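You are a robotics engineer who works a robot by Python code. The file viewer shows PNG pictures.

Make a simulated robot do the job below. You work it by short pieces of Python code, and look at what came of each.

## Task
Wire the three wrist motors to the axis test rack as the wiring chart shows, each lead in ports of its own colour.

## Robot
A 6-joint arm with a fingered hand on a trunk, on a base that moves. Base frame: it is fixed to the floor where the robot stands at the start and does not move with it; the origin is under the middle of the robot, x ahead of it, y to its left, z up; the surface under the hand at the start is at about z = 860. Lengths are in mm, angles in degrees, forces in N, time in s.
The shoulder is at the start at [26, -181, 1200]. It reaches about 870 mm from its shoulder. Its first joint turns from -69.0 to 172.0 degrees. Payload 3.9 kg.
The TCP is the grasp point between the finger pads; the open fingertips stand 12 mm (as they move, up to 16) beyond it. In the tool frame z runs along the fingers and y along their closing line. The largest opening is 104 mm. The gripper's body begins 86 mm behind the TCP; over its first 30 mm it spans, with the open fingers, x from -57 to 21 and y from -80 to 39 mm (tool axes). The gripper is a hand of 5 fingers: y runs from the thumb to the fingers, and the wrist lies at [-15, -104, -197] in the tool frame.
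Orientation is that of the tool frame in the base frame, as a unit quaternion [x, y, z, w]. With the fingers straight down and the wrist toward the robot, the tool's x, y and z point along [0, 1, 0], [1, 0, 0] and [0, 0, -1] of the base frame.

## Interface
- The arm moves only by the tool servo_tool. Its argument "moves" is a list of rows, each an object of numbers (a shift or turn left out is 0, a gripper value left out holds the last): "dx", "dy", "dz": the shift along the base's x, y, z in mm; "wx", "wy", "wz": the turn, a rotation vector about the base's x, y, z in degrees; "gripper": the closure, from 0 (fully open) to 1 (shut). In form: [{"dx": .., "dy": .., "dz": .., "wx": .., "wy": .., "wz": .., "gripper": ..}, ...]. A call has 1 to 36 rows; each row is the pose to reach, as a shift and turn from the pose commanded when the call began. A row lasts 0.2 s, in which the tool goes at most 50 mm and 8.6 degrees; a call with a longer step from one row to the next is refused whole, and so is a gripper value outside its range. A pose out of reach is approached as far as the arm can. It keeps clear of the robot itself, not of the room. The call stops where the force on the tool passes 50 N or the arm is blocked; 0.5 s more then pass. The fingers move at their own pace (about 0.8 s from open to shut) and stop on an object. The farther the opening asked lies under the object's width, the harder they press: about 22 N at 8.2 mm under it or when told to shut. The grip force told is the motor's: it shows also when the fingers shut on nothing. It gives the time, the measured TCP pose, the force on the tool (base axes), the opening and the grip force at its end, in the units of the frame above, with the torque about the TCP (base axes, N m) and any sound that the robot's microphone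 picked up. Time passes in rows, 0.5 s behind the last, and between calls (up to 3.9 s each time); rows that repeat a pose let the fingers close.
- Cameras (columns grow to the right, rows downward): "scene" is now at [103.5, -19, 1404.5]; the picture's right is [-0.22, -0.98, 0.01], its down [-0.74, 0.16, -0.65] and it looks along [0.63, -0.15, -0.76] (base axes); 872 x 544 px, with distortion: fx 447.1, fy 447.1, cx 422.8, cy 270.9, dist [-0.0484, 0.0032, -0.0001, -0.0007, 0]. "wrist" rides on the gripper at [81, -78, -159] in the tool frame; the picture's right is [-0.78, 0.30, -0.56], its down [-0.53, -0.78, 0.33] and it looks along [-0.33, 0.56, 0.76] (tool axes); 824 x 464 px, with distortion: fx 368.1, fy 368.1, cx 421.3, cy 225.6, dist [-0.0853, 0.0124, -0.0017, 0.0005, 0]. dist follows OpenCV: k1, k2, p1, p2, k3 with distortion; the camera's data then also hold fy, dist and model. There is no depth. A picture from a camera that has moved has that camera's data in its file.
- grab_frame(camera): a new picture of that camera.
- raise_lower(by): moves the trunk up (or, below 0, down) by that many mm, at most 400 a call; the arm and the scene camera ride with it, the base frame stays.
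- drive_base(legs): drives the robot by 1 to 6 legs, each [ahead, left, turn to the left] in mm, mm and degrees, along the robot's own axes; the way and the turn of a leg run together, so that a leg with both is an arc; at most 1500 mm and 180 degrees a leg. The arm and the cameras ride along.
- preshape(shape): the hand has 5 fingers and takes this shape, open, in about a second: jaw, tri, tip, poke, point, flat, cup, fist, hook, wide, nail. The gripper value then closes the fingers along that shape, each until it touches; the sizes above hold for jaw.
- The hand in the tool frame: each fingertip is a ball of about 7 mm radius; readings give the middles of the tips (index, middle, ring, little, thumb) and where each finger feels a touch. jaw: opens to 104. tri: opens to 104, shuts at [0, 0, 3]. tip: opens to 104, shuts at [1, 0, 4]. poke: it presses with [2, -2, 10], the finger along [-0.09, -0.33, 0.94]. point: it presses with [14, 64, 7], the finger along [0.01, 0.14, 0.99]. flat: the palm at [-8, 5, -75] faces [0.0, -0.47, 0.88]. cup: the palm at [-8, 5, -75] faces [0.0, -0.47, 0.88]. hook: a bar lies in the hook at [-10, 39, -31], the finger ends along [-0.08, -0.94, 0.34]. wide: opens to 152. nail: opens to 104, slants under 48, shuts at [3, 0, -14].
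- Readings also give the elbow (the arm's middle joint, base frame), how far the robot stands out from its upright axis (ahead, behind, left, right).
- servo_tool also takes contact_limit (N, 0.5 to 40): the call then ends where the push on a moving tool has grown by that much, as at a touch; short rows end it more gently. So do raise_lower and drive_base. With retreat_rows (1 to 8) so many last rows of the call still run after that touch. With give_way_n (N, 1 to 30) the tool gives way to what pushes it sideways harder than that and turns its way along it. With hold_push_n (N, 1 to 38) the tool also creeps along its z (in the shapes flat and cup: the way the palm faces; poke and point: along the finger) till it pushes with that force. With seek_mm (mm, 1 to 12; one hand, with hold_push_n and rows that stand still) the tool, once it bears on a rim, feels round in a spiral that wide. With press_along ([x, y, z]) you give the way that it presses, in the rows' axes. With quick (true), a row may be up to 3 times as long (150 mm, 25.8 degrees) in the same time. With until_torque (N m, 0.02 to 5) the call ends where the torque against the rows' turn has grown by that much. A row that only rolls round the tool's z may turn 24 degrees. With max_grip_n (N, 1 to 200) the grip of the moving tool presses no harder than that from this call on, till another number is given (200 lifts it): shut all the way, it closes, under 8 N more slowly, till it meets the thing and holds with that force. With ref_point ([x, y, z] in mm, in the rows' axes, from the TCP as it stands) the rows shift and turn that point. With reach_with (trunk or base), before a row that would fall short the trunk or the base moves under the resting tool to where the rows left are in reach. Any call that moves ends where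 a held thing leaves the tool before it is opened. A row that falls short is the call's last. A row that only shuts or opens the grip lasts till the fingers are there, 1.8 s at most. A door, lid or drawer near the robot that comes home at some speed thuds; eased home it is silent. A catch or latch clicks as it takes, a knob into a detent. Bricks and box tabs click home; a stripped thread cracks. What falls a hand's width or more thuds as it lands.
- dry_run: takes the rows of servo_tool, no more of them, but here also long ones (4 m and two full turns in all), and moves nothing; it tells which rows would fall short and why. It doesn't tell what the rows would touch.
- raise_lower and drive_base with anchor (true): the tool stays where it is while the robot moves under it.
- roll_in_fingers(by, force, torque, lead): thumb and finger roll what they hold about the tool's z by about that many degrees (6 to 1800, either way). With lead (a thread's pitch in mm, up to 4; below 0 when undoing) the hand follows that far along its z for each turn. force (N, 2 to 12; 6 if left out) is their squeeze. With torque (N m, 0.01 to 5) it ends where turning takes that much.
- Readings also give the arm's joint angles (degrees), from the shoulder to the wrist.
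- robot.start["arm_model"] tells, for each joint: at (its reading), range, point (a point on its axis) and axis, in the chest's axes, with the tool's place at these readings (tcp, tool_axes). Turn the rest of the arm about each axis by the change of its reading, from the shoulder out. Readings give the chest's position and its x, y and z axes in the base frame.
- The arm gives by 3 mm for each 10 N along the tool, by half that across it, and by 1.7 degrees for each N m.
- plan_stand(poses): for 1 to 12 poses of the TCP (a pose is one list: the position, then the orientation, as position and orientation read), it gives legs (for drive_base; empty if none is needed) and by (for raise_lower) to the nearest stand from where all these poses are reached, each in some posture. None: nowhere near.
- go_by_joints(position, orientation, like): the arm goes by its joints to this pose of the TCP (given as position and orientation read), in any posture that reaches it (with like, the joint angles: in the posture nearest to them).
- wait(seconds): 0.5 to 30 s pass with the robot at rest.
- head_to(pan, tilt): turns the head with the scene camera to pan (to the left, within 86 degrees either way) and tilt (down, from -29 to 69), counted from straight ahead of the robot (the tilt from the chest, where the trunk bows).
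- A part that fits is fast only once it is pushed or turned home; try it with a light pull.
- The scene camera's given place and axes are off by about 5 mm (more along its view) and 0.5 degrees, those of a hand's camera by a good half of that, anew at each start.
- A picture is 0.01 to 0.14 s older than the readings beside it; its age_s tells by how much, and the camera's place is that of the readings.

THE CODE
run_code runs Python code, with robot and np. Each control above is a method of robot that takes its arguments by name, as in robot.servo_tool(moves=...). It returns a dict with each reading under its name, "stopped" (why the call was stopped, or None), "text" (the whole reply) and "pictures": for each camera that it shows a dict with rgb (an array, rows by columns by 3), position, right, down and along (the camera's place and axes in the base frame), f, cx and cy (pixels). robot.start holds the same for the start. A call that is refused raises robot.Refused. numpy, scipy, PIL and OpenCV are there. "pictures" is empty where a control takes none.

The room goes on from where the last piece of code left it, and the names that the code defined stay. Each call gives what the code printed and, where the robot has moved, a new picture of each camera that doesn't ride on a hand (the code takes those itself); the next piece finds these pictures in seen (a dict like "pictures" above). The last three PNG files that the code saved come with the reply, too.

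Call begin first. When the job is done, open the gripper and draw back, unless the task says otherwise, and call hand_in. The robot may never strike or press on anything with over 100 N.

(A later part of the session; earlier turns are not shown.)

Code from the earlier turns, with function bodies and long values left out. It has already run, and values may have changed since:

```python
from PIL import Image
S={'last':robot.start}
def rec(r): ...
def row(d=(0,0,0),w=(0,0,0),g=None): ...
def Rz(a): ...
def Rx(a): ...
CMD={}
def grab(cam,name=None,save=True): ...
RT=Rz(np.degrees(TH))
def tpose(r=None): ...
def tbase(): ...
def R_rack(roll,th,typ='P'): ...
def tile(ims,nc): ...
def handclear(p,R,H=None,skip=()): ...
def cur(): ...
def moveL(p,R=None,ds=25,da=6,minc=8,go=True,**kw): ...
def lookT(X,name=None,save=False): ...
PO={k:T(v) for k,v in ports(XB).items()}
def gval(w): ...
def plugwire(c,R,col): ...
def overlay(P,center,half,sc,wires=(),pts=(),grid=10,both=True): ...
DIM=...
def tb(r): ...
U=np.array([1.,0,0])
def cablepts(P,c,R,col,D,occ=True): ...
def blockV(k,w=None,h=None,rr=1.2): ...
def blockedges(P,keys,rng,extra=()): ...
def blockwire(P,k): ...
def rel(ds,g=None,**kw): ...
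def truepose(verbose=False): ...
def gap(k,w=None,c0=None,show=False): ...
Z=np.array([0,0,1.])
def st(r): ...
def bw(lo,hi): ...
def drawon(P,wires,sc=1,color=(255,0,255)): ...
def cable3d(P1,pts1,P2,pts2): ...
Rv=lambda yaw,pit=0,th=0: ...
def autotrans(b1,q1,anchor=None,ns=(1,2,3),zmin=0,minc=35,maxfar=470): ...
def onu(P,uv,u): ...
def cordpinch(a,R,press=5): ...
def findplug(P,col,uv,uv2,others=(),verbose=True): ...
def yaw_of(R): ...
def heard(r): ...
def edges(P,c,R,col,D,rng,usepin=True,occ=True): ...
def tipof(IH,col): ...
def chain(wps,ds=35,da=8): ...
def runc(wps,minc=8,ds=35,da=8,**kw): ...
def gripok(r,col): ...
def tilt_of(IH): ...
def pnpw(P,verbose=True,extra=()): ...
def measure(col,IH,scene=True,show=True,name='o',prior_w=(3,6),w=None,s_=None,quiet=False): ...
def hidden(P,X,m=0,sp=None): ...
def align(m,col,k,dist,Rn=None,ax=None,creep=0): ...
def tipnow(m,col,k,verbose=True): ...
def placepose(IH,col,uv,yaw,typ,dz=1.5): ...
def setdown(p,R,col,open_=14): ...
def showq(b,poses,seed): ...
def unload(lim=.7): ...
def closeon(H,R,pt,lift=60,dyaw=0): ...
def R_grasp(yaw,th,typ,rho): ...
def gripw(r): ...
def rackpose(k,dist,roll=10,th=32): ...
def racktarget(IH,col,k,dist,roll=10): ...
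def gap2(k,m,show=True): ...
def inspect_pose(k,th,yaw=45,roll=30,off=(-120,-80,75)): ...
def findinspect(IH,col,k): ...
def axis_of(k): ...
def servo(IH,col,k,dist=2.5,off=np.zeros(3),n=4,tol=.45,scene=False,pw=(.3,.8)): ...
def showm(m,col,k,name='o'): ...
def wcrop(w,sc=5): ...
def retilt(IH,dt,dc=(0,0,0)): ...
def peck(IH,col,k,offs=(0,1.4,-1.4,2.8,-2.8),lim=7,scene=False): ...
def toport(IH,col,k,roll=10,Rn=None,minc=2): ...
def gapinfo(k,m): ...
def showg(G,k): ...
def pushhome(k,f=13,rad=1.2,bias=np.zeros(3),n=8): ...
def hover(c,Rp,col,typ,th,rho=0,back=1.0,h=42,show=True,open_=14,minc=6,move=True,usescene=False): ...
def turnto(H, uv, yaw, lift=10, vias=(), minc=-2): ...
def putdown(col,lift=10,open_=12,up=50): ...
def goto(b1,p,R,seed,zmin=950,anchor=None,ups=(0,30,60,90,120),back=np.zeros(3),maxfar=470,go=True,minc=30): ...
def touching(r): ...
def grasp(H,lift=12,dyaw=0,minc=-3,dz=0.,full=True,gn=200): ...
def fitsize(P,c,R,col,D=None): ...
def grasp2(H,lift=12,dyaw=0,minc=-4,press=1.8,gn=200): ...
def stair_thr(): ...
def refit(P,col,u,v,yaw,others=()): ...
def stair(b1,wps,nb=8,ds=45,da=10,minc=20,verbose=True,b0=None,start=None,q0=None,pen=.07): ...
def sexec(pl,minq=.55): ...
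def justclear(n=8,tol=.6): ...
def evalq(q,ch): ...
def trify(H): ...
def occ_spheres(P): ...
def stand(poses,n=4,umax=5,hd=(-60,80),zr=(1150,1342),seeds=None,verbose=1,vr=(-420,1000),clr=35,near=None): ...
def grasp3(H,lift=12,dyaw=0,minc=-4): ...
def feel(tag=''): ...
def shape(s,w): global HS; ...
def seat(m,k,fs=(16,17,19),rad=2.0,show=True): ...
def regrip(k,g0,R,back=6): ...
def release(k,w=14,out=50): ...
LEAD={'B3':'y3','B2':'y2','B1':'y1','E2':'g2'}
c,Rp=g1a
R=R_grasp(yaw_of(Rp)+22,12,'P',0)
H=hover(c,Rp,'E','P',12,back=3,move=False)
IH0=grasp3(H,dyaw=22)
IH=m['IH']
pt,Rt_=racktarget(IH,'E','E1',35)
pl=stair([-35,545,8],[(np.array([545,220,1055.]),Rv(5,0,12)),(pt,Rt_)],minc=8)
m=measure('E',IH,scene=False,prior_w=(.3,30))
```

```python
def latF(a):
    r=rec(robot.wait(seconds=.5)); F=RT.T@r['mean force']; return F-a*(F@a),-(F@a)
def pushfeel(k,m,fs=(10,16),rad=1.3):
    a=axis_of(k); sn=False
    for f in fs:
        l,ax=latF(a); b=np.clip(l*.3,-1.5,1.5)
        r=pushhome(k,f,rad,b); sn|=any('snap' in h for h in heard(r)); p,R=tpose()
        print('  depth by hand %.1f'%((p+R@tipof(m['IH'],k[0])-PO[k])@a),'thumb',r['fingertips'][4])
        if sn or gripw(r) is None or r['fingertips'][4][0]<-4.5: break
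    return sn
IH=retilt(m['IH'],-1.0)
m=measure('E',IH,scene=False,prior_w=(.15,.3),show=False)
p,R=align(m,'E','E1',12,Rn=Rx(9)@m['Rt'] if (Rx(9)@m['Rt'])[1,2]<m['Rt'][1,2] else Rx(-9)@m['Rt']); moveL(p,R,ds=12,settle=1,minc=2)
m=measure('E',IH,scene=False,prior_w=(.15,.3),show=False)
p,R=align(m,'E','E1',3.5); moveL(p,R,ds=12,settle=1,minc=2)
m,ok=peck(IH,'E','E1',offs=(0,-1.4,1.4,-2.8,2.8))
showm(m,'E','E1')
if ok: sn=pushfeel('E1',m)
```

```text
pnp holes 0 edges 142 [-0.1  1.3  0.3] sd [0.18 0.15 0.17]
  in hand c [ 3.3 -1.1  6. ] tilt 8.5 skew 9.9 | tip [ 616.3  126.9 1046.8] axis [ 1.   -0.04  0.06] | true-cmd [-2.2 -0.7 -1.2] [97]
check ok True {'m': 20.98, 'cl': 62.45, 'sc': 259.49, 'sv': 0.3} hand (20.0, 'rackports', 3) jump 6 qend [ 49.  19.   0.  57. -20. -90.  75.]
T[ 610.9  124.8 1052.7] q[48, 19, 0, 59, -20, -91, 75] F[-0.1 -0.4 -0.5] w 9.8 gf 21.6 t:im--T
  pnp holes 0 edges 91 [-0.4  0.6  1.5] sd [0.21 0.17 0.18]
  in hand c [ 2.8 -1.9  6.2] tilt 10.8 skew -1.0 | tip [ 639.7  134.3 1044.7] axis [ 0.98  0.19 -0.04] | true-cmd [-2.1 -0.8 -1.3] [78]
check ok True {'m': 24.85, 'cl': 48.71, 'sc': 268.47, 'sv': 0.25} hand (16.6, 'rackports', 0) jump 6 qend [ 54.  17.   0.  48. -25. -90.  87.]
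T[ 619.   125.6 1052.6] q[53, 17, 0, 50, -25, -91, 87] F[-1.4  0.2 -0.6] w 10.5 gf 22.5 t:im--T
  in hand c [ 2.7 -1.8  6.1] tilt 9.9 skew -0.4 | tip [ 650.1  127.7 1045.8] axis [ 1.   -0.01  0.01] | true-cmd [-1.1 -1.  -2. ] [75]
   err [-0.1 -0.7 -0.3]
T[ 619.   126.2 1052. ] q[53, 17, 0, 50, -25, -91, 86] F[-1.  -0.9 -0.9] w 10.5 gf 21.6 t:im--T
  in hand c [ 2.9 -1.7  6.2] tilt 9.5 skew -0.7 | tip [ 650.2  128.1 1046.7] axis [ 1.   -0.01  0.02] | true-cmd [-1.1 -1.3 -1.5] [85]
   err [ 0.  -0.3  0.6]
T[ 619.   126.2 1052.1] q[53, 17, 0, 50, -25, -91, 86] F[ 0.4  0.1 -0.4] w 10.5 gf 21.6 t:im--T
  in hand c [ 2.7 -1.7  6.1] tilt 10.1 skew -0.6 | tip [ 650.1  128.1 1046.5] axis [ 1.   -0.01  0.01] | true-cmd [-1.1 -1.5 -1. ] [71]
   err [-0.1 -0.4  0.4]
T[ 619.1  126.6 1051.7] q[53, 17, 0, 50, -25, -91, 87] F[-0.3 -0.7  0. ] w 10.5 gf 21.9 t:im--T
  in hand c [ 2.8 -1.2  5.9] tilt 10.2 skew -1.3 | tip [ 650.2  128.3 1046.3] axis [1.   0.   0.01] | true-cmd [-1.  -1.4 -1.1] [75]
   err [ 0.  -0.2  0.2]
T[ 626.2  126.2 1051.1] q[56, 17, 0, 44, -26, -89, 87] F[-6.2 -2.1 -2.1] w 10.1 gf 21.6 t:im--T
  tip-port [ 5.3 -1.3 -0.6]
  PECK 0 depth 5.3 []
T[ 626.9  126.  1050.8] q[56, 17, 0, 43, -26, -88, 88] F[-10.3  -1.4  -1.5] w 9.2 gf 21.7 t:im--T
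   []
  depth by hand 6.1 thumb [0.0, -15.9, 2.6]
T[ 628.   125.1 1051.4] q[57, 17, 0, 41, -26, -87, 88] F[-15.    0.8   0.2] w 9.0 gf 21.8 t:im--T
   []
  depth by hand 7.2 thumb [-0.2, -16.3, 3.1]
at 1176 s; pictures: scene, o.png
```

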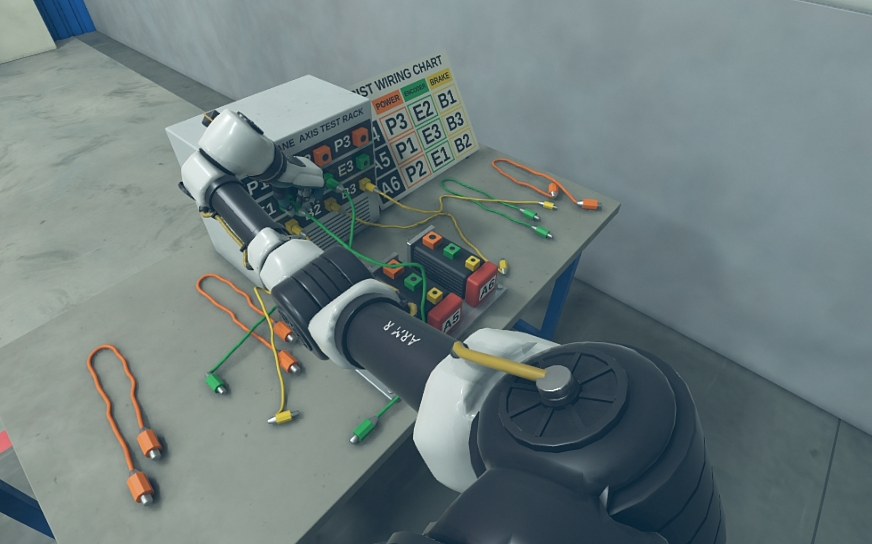

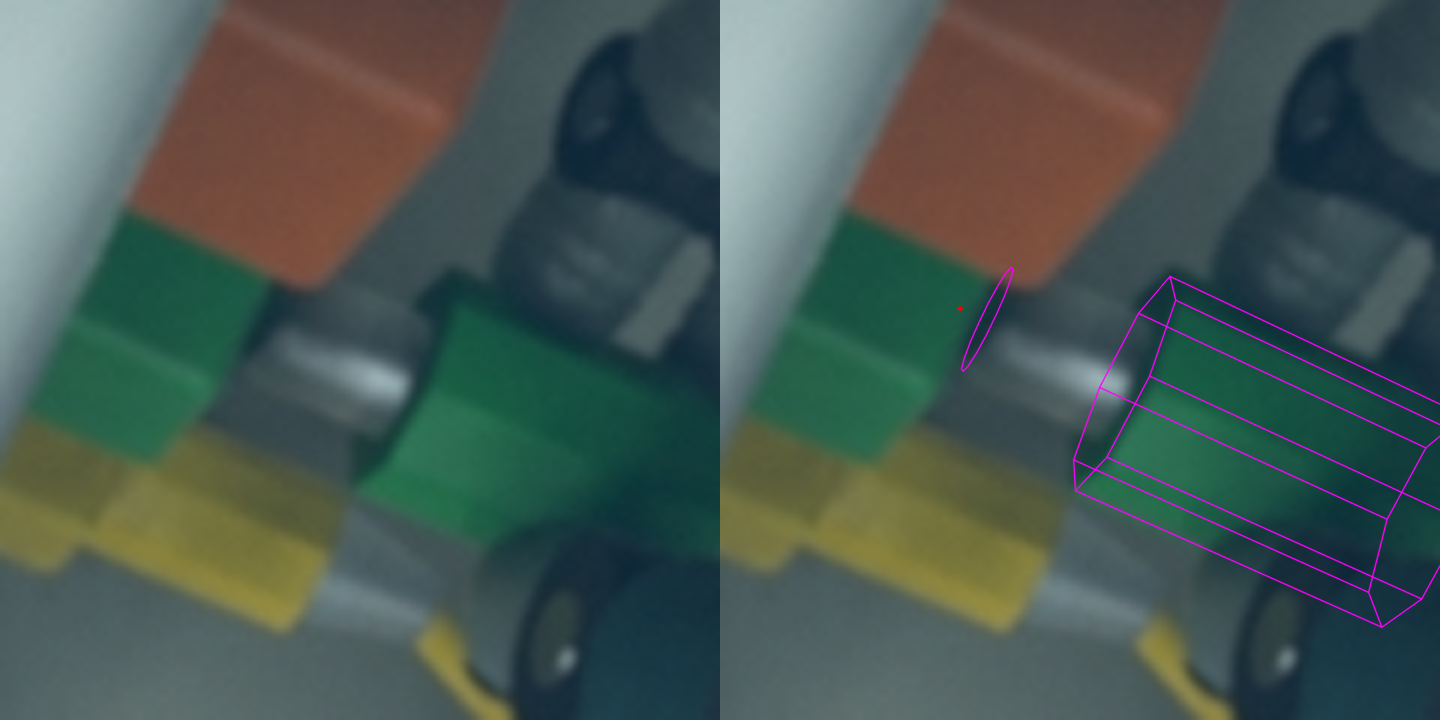

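```python
r=rel([-U*2.0]*2); feel()
G=gapinfo('E1',m); showg(G,'E1')
```

```text
T[ 627.9  125.2 1051.4] q[57, 17, 0, 41, -26, -87, 88] F[-12.9   0.1   0.5] w 9.0 gf 22.5 t:im--T
    TCP [ 627.9  125.2 1051.4] F [-13.4   0.1   0.7] tips [11.8, 10.4, 3.0] [-8.4, 9.4, 2.4] [-0.2, -16.3, 3.1] touch [[11.4, 6.4, 3.3], [-7.9, 8.1, 2.6], [0.9, -11.6, 2.7]]
  gap 9.1 axis [ 0.99  0.04 -0.14] body off [ 0.  -1.   2.9] in hand [ 0.3 -2.5  1.7] [33]
at 1177 s; pictures: scene, o.png
```

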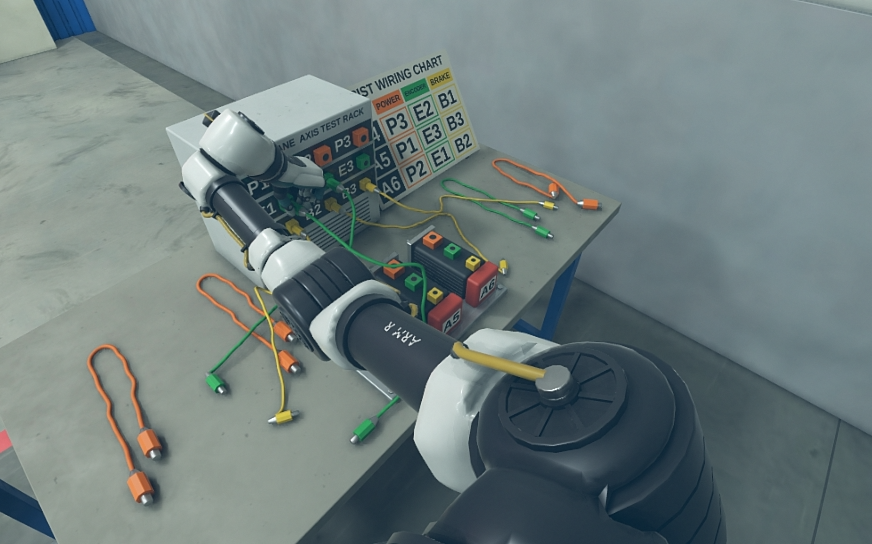

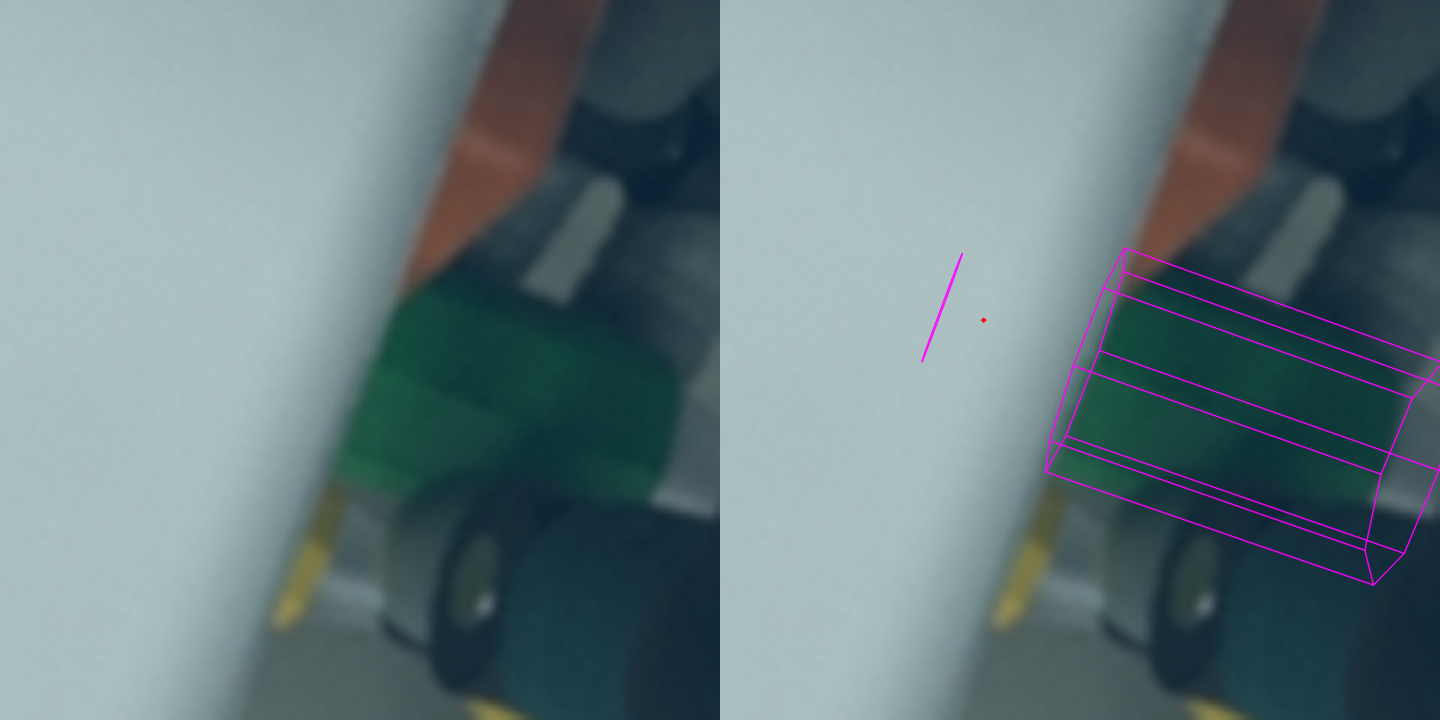

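```python
def rock(k,m,f=11,amp=4,n=8):
    a=axis_of(k); p,R=tpose(); e1=R[:,1]-a*(R[:,1]@a); e1/=np.linalg.norm(e1); e2=np.cross(a,e1)
    ref=PO[k]+a*2-p; ref=a*(ref@a)+(R@m['IH'][0]-a*((R@m['IH'][0])@a))
    rv=[amp*min(1,(i+1)/2)*(e1*np.cos(t)+e2*np.sin(t)) for i,t in enumerate(np.linspace(0,2*np.pi,n+1))]+[Z*0,Z*0]
    r=rec(robot.servo_tool(moves=[row(Z*0,RT@v,None) for v in rv],hold_push_n=f,press_along=list(RT@a),ref_point=list(RT@ref))); CMD.pop('v',None); tb(r)
    p,R=tpose(); print('  depth by hand %.1f'%((p+R@tipof(m['IH'],k[0])-PO[k])@a),heard(r),r['fingertips'][0],r['fingertips'][4]); return r
r=rock('E1',m)
G=gapinfo('E1',m); showg(G,'E1')
```

```text
T[ 630.2  126.4 1050.6] q[56, 17, 0, 42, -26, -88, 88] F[-8.2  0.6 -1.7] w 8.9 gf 21.7 t:im--T
  depth by hand 9.4 [] [11.9, 10.8, 3.5] [3.2, -16.6, 3.9]
  gap 8.1 axis [ 0.99  0.12 -0.06] body off [ 0.  -2.7  1.3] in hand [-0.3  0.5  3. ] [19]
at 1180 s; pictures: scene, o.png
```

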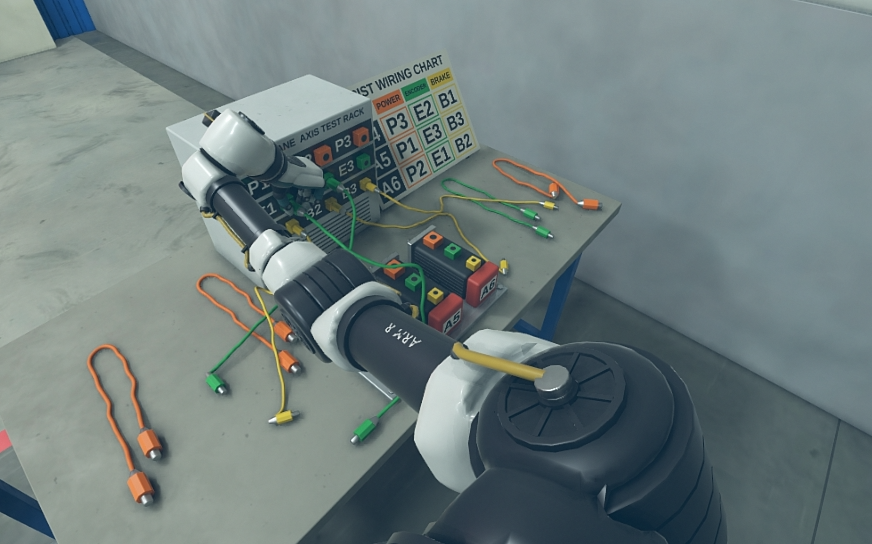

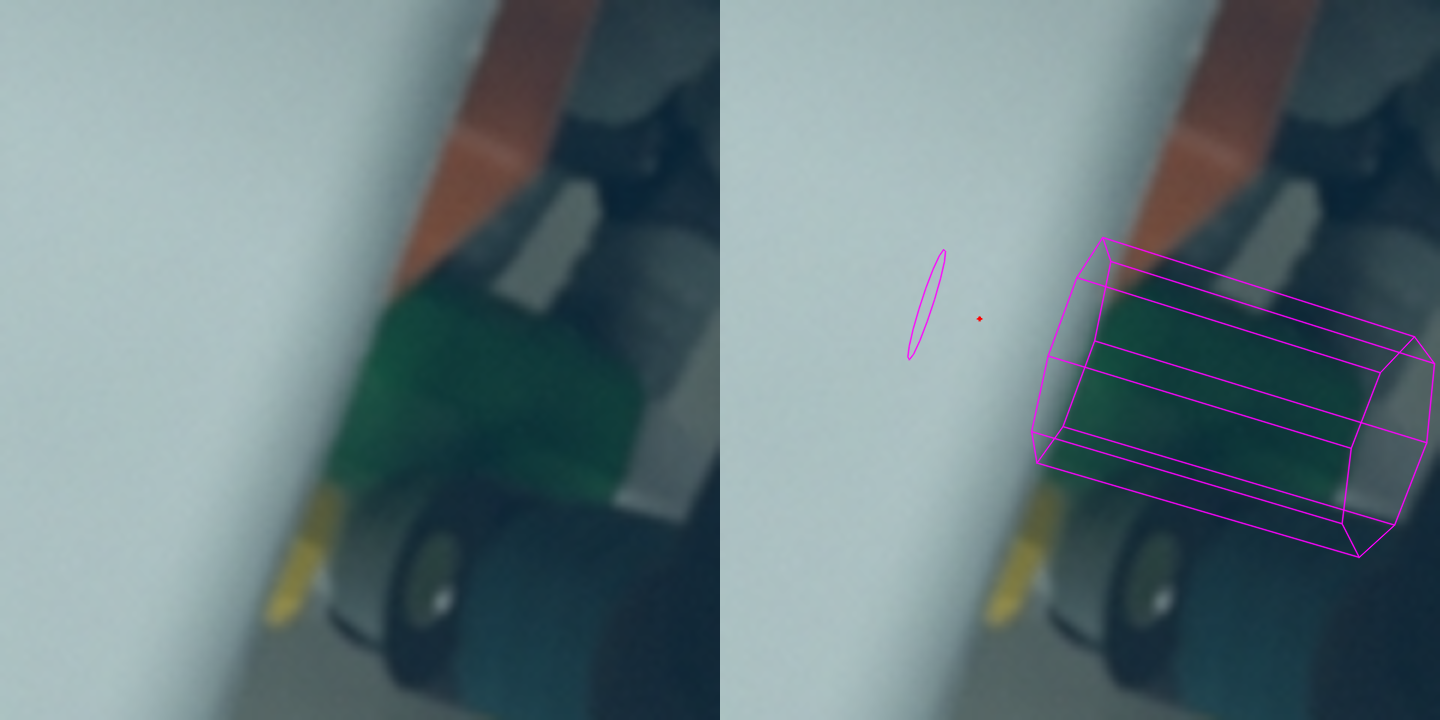

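```python
def letgo(k,w=17,out=45):
    a=axis_of(k)
    for i in range(3):
        r=rec(robot.wait(seconds=.5)); F=RT.T@np.array(r['mean force'])
        if np.linalg.norm(F)<3: break
        rel([F*.3]*2)
    r=rel([Z*0]*3,g=gval(DIM[k[0]]['W']+w)); d=-cur()[1][:,2]
    r=rel([d*5-a,d*15-a*4,d*25-a*14,d*40-a*out],contact_limit=6); print('  ',heard(r))
def lookgap(k,R,show=True):
    a=axis_of(k); moveL(PO[k]-a*66-R[:,2]*0+(-R[:,2]-a*(-R[:,2]@a))*40,R,settle=1,minc=3)
    best=None
    for g0 in (1,6):
        g,cg,Rg,wg=gap(k,None if best is None else best[4],PO[k]-a*(DIM[k[0]]['L']/2+g0)); sc=S['fit'][0][0]/(S['fit'][1]+.15)
        if best is None or sc>best[0]: best=(sc,g,cg,Rg,wg)
    sc,g,cg,Rg,wg=best; print('  gap %.1f'%g,np.round(Rg[:,0],2))
    if show: Image.fromarray(tile(overlay(wg,PO[k]-a*15,70,4,plugwire(cg,Rg,k[0]),grid=0),2)).save('o1.png')
    return g
letgo('E1'); g0=lookgap('E1',R_rack(5,32))
assert 1<g0<9
shape('tip',33); m=regrip('E1',g0,R_rack(5,32),back=6); sn,G=seat(m,'E1')
```

```text
T[ 630.   126.6 1050.5] q[56, 17, 0, 44, -26, -88, 88] F[-5.3 -0.1  0. ] w 8.7 gf 22.0 t:im--T
T[ 629.5  126.7 1050.5] q[56, 17, 0, 44, -25, -88, 87] F[-1.5 -0.5 -0.3] w 8.6 gf 22.2 t:im--T
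T[ 629.8  126.5 1049.9] q[56, 17, 0, 44, -25, -88, 87] F[-0.1  0.1 -0.7] w 35.6 gf 0.0 mF[ 0.1  0.1 -0. ]
T[ 577.   125.  1091.7] q[46, 20, 0, 69, -22, -103, 82] F[0.6 0.4 1.1] w 35.6 gf 0.0
   []
check ok True {'m': 14.78, 'cl': 107.63, 'sc': 224.93, 'sv': 0.37} hand (48.8, 'rackports', 0) jump 5 qend [ 32.  25.   0.  85. -12. -90.  99.]
T[ 586.9  126.1 1078.6] q[32, 24, 0, 86, -12, -91, 98] F[ 0.1 -0.6 -0.2] w 35.6 gf 0.3
  gap 3.3 [ 1.   -0.01 -0.02]
T[ 586.8  126.1 1078.5] q[32, 24, 0, 86, -12, -91, 98] F[-0.1  0.2 -0.1] w 28.0 gf 0.0 mF[ 0.1 -0.  -0. ]
check ok True {'m': 26.6, 'cl': 98.6, 'sc': 229.73, 'sv': 0.39} hand (31.0, 'rackports', 0) jump 5 qend [ 37.  22.   0.  77. -14. -86.  98.]
T[ 611.   126.9 1070.4] q[36, 22, 0, 78, -14, -87, 98] F[-0.   0.5  0.1] w 28.6 gf 0.0
T[ 628.1  129.3 1048.9] q[38, 21, 0, 71, -16, -82, 99] F[-0.1 -0.4  0.2] w 28.6 gf 0.1
  regrip err [0.  0.3 0.1]
T[ 626.1  127.1 1048.8] q[38, 21, 0, 71, -16, -82, 99] F[ 1.8 -0.9 -0.6] w 12.4 gf 22.2 t:i---T mF[-0.  -0.6  0. ]
  gap 2.3 axis [1.   0.01 0.01] body off [ 0.  -0.4 -0.1] in hand [6.  0.  7.2] [92]
T[ 630.8  126.9 1050.7] q[40, 20, 0, 68, -17, -81, 99] F[-15.6  -0.7  -0.1] w 12.5 gf 22.0 t:i---T
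  heard: snap
   ['heard: snap']
  gap -0.8 axis [0.99 0.07 0.13] body off [ 0.  -1.2 -1.2] in hand [4.5 0.6 8.2] [83]
  SEAT E1 snap True gap -0.8
at 1198 s; pictures: scene, o1.png, o.png
```

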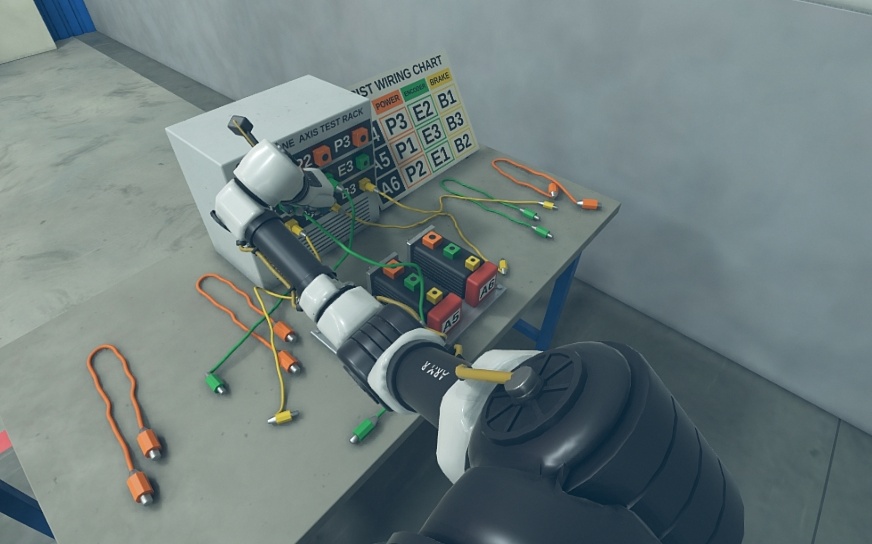

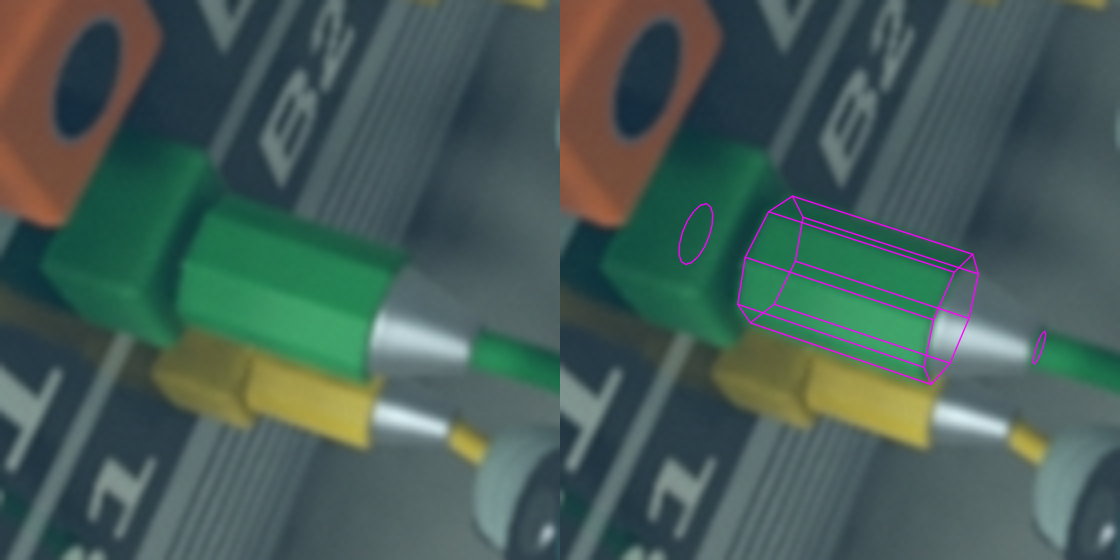

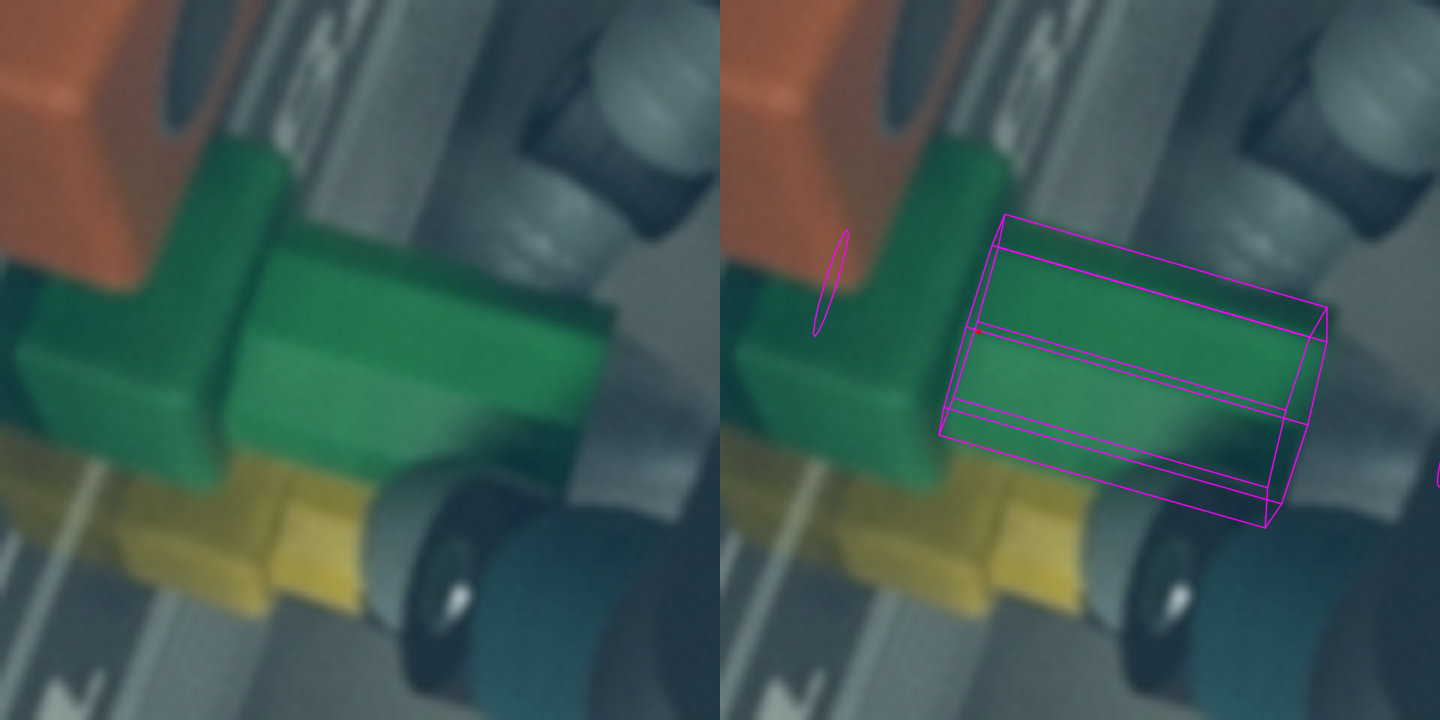

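```python
release('E1'); LEAD['E1']='g1'
pl=stair([-40,300,0],[(np.array([500,-50,1160.]),Rv(20,0,25))]); sexec(pl)
pl=stair([-60,120,0],[(np.array([480,-250,1120.]),Rv(70,0,15))]); sexec(pl)
w=grab('wrist','w'); s=lookT(np.array([480,0,900]),'s',False)
```

```text
T[ 630.2  128.3 1049. ] q[39, 20, 0, 69, -17, -81, 99] F[-10.6   0.2   0.7] w 12.5 gf 21.7 t:i---T
T[ 629.1  128.  1048.9] q[38, 21, 0, 70, -17, -81, 99] F[-6.  -0.2 -0.8] w 12.4 gf 21.9 t:i---T
T[ 628.8  127.6 1048.5] q[38, 21, 0, 70, -16, -81, 99] F[-0.8  0.1 -0.4] w 33.4 gf 0.1 mF[-0.7  0.1  0.2]
T[ 574.8  124.9 1093.6] q[31, 26, 0, 90, -11, -94, 98] F[ 0.2  0.1 -0.9] w 33.4 gf 0.1
   []
  stair quality 0.81 hand 57 [('a', 3), ('b', [-40.0, 300.0, 0.0]), ('a', 2)] qend [  36.   10.    0.  107.  -17. -106.   65.]
T[ 528.9   19.7 1132.1] q[18, 56, 0, 97, 21, -87, 96] F[-0.1 -0.  -0.6] w 33.3 gf 0.1
T[ 498.5  -50.  1161.5] q[36, 10, 0, 108, -18, -107, 65] F[-0.2 -0.1  0.1] w 33.3 gf 0.0
  stair quality 0.97 hand 141 [('a', 3), ('b', [-60.0, 120.0, 0.0]), ('a', 3)] qend [ 30.  33.   0. 105.  32. -93.  33.]
T[ 489.1 -151.7 1140. ] q[24, 45, 0, 107, 28, -89, 59] F[-0.2  0.2  0.1] w 33.3 gf 0.2
T[ 478.2 -248.7 1118.5] q[30, 32, 0, 106, 31, -94, 33] F[0.5 0.1 0.7] w 33.3 gf 0.0
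at 1223 s; pictures: scene, w.png
```

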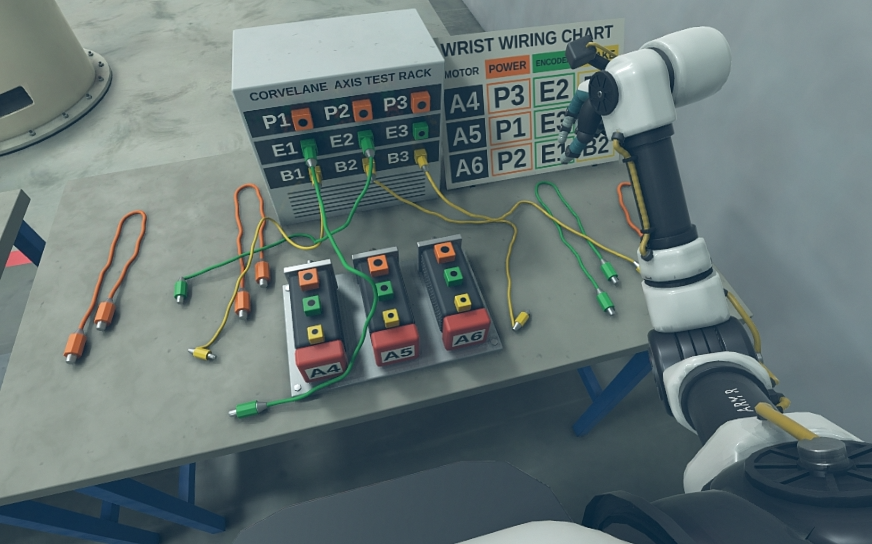

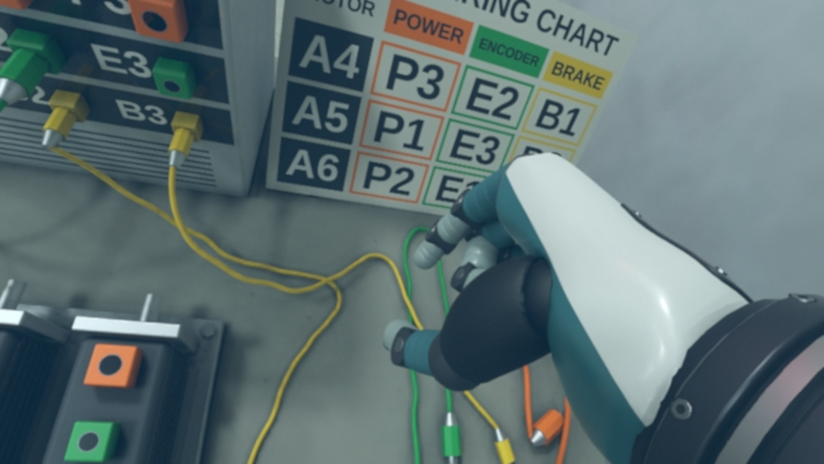

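```python
g3a=refit(s,'E',334,-331,180); g3b=refit(s,'E',394,-372,180)
c,Rp=g3b; R=R_grasp(yaw_of(Rp),12,'P',0); tz=tbase()[3]
bS,qs,_=stand([(c+Z*4,R),(c+Z*60,R)],zr=tz,near=tbase(),vr=(-330,500))
ps=[rackpose('E3',35,5,11),rackpose('E3',-10,5,11)]; bE,qE,_=stand(ps,zr=tz,seeds=[[36,10,0,76,-18,-83,98]],n=2,near=bS,umax=20)
```

```text
fit E [ 333.5 -331.7  870. ] axis [-1.   -0.02 -0.  ] yaw 181.2 n [47] mad 0.16 sd [0.3  0.3  0.4  0.64 1.01]
  fit E [ 393.6 -371.5  870. ] axis [-1.   -0.02 -0.  ] yaw 181.2 n [45] mad 0.08 sd [0.33 0.32 0.4  0.63 1.  ]
  cost 0.5 base [ -27. -109.   18. 1339.]
       [0, 48, 0, 91, 87, -89, -69] m 26 cl 98 sc 265 sv 0.27 det -0.9
       [-2, 58, 0, 99, 96, -87, -62] m 28 cl 154 sc 289 sv 0.23 det -0.7
  cost 1.7 base [  -9.  316.   -3. 1339.]
       [49, 5, 0, 61, -28, -95, 82] m 20 cl 70 sc 234 sv 0.35 det -1.5
       [59, 4, 0, 41, -29, -87, 87] m 27 cl 34 sc 262 sv 0.22 det -1.2
at 1223 s; pictures: none, as the robot has not moved
```

```python
shape('tri',35)
pl=stair(bS,[(np.array([440,-330,1040.]),Rv(130,0,12)),(np.array([400,-375,950.]),R)]); sexec(pl)
H=hover(c,Rp,'E','P',12,back=3.5,open_=15)
IH0=grasp3(H); print(H['ok'])
m=measure('E',IH0,prior_w=(1,30))
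```

```text
T[ 478.2 -249.  1118.4] q[30, 32, 0, 106, 31, -94, 33] F[-0.2  0.2 -0.5] w 33.6 gf 0.0 mF[-0.1 -0.  -0.1]
  stair quality 1.00 hand 77 [('a', 8), ('b', [-45.0, 6.0, 9.0]), ('a', 3), ('b', [-32.0, -80.0, 16.0]), ('a', 1), ('b', [-27.0, -109.0, 18.0]), ('a', 1)] qend [ -1.  60.   0.  99.  98. -87. -61.]
T[ 432.2 -336.9 1023.5] q[42, 42, 0, 63, 71, -101, -53] F[-1.2  0.2 -0.1] w 33.7 gf 0.0
T[ 415.2 -359.2  980.7] q[19, 52, 0, 83, 89, -99, -58] F[ 0.3 -0.5 -0.3] w 33.7 gf 0.0
T[ 407.7 -365.9  964.8] q[2, 60, 0, 98, 98, -86, -56] F[0.5 0.2 0.1] w 33.7 gf 0.0
T[ 399.7 -373.4  950.4] q[-3, 62, 0, 101, 100, -85, -61] F[-0.2  0.5 -0.1] w 33.7 gf 0.0
check ok True {'m': 30.87, 'cl': 139.32, 'sc': 299.56, 'sv': 0.21} hand (42.5, 'table', 45) jump 3 qend [ -6.  61.   0.  97.  98. -83. -66.]
T[ 388.6 -388.7  914.1] q[-7, 61, 0, 98, 98, -83, -66] F[-0.6  0.3  0. ] w 32.8 gf 0.1 mF[ 0.  -0.1 -0.1]
  fit E [ 394.2 -372.   870. ] axis [-1.   -0.01 -0.01] yaw 180.4 n [158] mad 0.26 sd [0.07 0.06 0.03 0.45 0.31]
  cam-cmd [-0.7  1.2 -0.8] shift [ 0.6 -0.5  0. ]
check ok True {'m': 26.58, 'cl': 104.43, 'sc': 271.13, 'sv': 0.23} hand (7.6, 'table', 45) jump 4 qend [ -0.  50.   0.  92.  88. -88. -67.]
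T[ 398.5 -370.8  882. ] q[-1, 50, 0, 93, 89, -88, -67] F[0.7 0.1 0. ] w 32.8 gf 0.1
T[ 400.8 -371.6  874.5] q[0, 49, 0, 91, 88, -88, -68] F[-0.1 -0.6  1.5] w 32.8 gf 0.0
  STOPPED: stopped in row 7: the force on the tool changed by as much as was asked; the commanded pos t:-m---
    [None, [-13.3, 20.5, 12.0], None, None, None]
  clear at 874.1 (touch 874.6)
T[ 399.9 -370.7  874. ] q[0, 49, 0, 91, 88, -88, -68] F[0.2 0.2 0.6] w 12.8 gf 22.0 t:im--T mF[0.2 0.2 0.1]
T[ 399.4 -371.5  885.6] q[-1, 51, 0, 93, 89, -88, -66] F[-1.  -0.8  0.1] w 12.4 gf 22.0 t:im--T mF[ 0.   0.2 -0.4]
  IH [ 3.4 -0.3  4.4] touch widths [20.6 19.8 19.7 19.1] [[8.1, 7.8, 4.3], [-7.6, 8.2, 3.6], None, None, [-0.1, -11.3, 3.2]]
True
  pnp holes 0 edges 32 [-0.2  0.1 -0.2] sd [0.73 0.73 0.81]
  in hand c [ 3.  -0.8  6.4] tilt 15.0 skew -0.3 | tip [ 367.5 -372.8  878.9] axis [-1.   -0.01 -0.05] | true-cmd [ 0.3 -0.2  0.5] [116, 35]
at 1252 s; pictures: scene, o.png
```

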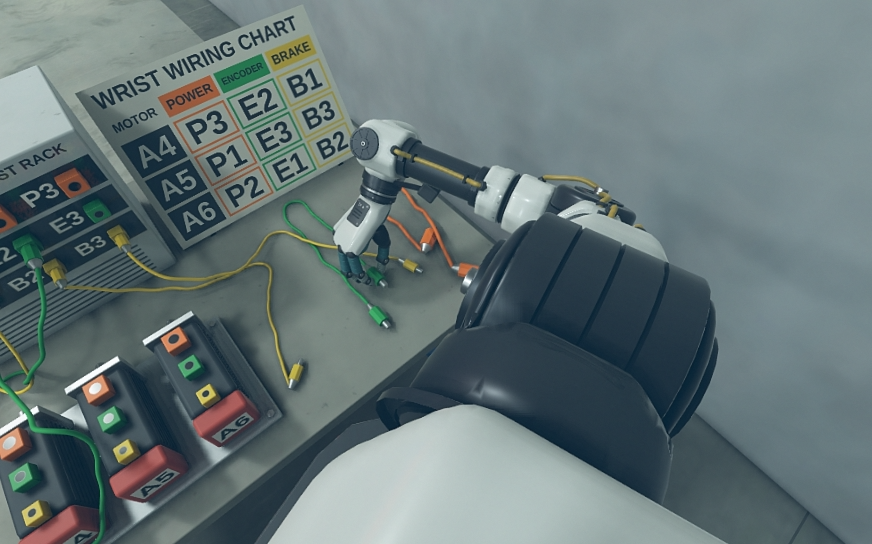

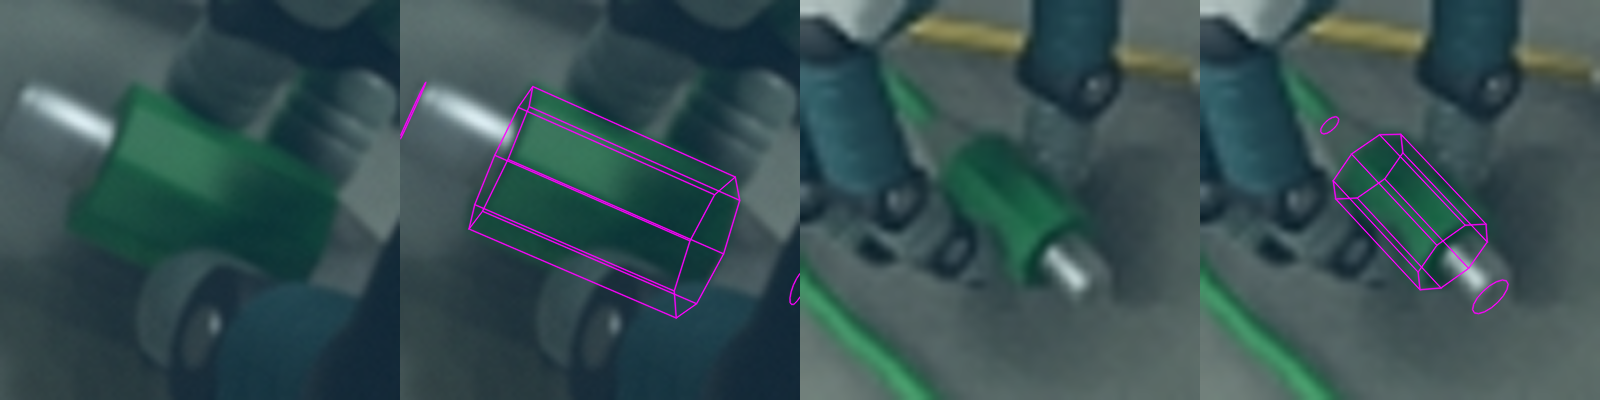

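```python
IH=retilt(m['IH'],-3); pt,Rt_=racktarget(IH,'E','E3',35,roll=3)
wps=[(np.array([405,-360,950.]),Rv(160,0,12)),(np.array([450,-300,1010.]),Rv(95,0,12)),(np.array([530,-190,1065.]),Rv(30,0,12)),(pt,Rt_)]
pl=stair(bE,wps,minc=8); sexec(pl)
m=measure('E',IH,scene=False,prior_w=(.3,30)); print(S['last']['touch'])
```

```text
stair quality 0.94 hand 34 [('a', 1), ('b', [-19.0, 55.0, 10.0]), ('a', 2), ('b', [-17.0, 107.0, 8.0]), ('a', 2), ('b', [-15.0, 159.0, 5.0]), ('a', 2), ('b', [-13.0, 211.0, 2.0]), ('a', 2), ('b', [-11.0, 264.0, -0.0]), ('a', 2), ('b', [-9.0, 316.0, -3.0]), ('a', 10)] qend [ 47.   4.   0.  63. -30. -95.  82.]
T[ 401.9 -366.9  908. ] q[-5, 57, 0, 99, 94, -79, -58] F[ 0.3 -0.5  0.1] w 12.4 gf 22.3 t:im--T
T[ 404.2 -358.5  951.3] q[3, 64, 0, 82, 102, -85, -65] F[ 0.9 -0.3  0.3] w 12.3 gf 22.4 t:im--T
T[ 415.8 -342.4  969. ] q[2, 68, 0, 81, 104, -76, -54] F[ 1.   0.5 -0.3] w 11.6 gf 22.3 t:im--T
T[ 429.8 -324.   986.2] q[2, 70, 0, 82, 102, -66, -39] F[-0.   0.5 -1.1] w 11.6 gf 21.9 t:im--T
T[ 442.3 -306.4 1002.1] q[6, 67, 0, 83, 90, -62, -20] F[ 0.  -0.3 -0.4] w 11.6 gf 22.2 t:im--T
T[ 461.2 -285.1 1018.3] q[9, 64, 0, 84, 75, -60, 1] F[-0.3  0.3 -1.2] w 12.9 gf 22.0 t:im--T
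T[ 584.9  -72.2 1053.6] q[47, 4, 0, 64, -31, -96, 82] F[-0.6 -0.5 -0.9] w 11.2 gf 22.3 t:im--T
  pnp holes 2 edges 62 [ 0.4 -0.3  0.5] sd [0.28 0.22 0.35]
  in hand c [ 2.6 -1.7  7. ] tilt 7.4 skew 2.8 | tip [ 616.4  -72.6 1047.8] axis [ 1.   -0.06  0.07] | true-cmd [-0.9 -0.4  0.3] [95]
[[9.5, 7.3, 4.5], [-8.7, 7.8, 4.1], None, None, [0.3, -11.6, 3.4]]
at 1279 s; pictures: scene, o.png
```

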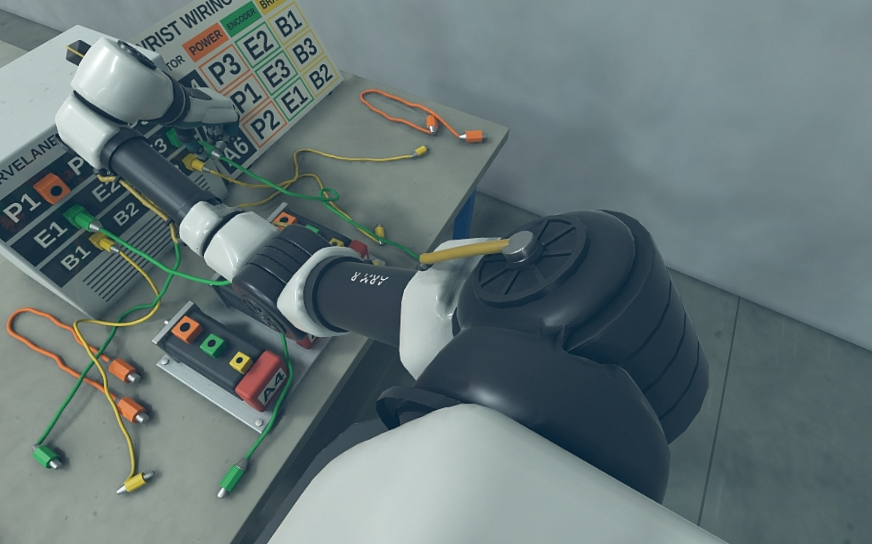

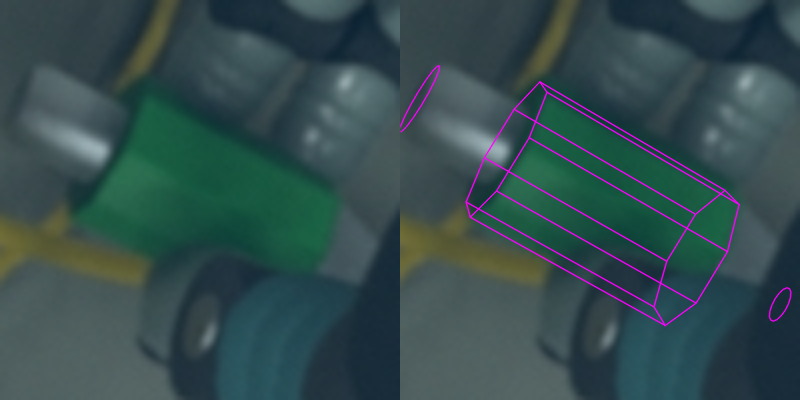

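```python
def servo(IH,col,k,dist=2.5,off=np.zeros(3),n=4,tol=.45,scene=False,pw=(.3,.8),minn=45):
    a=axis_of(k); import io,contextlib
    for i in range(n+1):
        with contextlib.redirect_stdout(io.StringIO()): m=measure(col,IH,scene=scene,prior_w=pw,show=False,quiet=True)
        nn=S['fit'][0][0]; dv=np.linalg.norm(tipof(m['IH'],col)-tipof(IH,col))
        if nn<minn or dv>4.5: m['IH']=IH; m['tip']=m['p']+m['Rt']@tipof(IH,col); m['c']=m['p']+m['Rt']@IH[0]; m['R']=m['Rt']@IH[1]
        e=PO[k]+off-a*dist-m['tip']; lat=e-a*(e@a)
        print('   err',np.round(-e,1),'axis',np.round(m['R'][:,0],2),S['fit'][0],'dv %.1f'%dv)
        if (np.linalg.norm(lat)<tol and abs(e@a)<1.5) or i==n: break
        with contextlib.redirect_stdout(io.StringIO()): rel([lat*.7+a*(e@a)*(abs(e@a)>1)]*2)
    return m
IH=retilt(m['IH'],-1.0); print(handclear(*racktarget(IH,'E','E3',-6,roll=3)))
m=measure('E',IH,scene=False,prior_w=(.15,.3),show=False)
p,R=align(m,'E','E3',14,ax=np.array([1,0,.03])); moveL(p,R,ds=12,settle=1,minc=2)
m=measure('E',IH,scene=False,prior_w=(.15,.3),name='o1'); IH=m['IH']
p,R=align(m,'E','E3',3.5,ax=np.array([1,0,.03])); moveL(p,R,ds=12,settle=1,minc=2)
m,ok=peck(IH,'E','E3',offs=(0,-1.4,1.4,-2.8,2.8))
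showm(m,'E','E3')
if ok: r=rock('E3',m)
```

```text
(7.9, 'rackports', 0)
  pnp holes 2 edges 65 [0.8 0.4 0.2] sd [0.28 0.23 0.35]
  in hand c [ 2.5 -1.8  7. ] tilt 6.5 skew 3.6 | tip [ 616.8  -72.3 1048. ] axis [ 0.99 -0.07  0.08] | true-cmd [-0.4  0.3  0.2] [92]
check ok True {'m': 21.79, 'cl': 53.06, 'sc': 236.68, 'sv': 0.3} hand (26.9, 'rackports', 0) jump 5 qend [ 53.   4.   0.  53. -30. -91.  79.]
T[ 607.9  -75.2 1052.3] q[53, 4, 0, 54, -30, -92, 79] F[ 0.5  0.3 -0.5] w 11.3 gf 22.0 t:im--T
  pnp holes 2 edges 97 [0.6 2.2 0.4] sd [0.16 0.16 0.25]
  in hand c [ 2.6 -1.6  7. ] tilt 6.4 skew 2.7 | tip [ 639.4  -71.4 1046.4] axis [1.   0.02 0.04] | true-cmd [0.1 0.3 0.1] [75]
check ok True {'m': 25.67, 'cl': 42.69, 'sc': 255.44, 'sv': 0.26} hand (17.4, 'rackports', 0) jump 8 qend [ 57.   4.   0.  46. -31. -89.  81.]
T[ 618.2  -74.9 1052.5] q[56, 4, 0, 48, -31, -90, 81] F[-0.4  0.4 -0.8] w 11.3 gf 22.0 t:im--T
   err [-1.6  0.3  0.1] axis [1.   0.01 0.02] [74] dv 0.3
   err [-0.1 -0.3 -0.5] axis [1.   0.01 0.02] [67] dv 0.4
   err [-0.1  0.3  0.5] axis [1.   0.02 0.02] [67] dv 0.8
   err [0.2 0.2 0.1] axis [1.   0.02 0.02] [79] dv 0.9
T[ 626.9  -75.2 1051. ] q[59, 3, 0, 41, -31, -88, 82] F[-5.  -1.5 -1.5] w 11.8 gf 21.2 t:im--T
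  tip-port [ 5.6 -1.1 -0.9]
  PECK 0 depth 5.6 []
T[ 631.2  -76.3 1052.8] q[61, 3, 0, 38, -31, -86, 83] F[-9.9 -0.8 -1.5] w 11.3 gf 21.7 t:im--T
  depth by hand 9.1 [] [9.3, 11.0, 4.1] [-1.2, -17.1, 4.2]
at 1290 s; pictures: scene, o1.png, o.png
```

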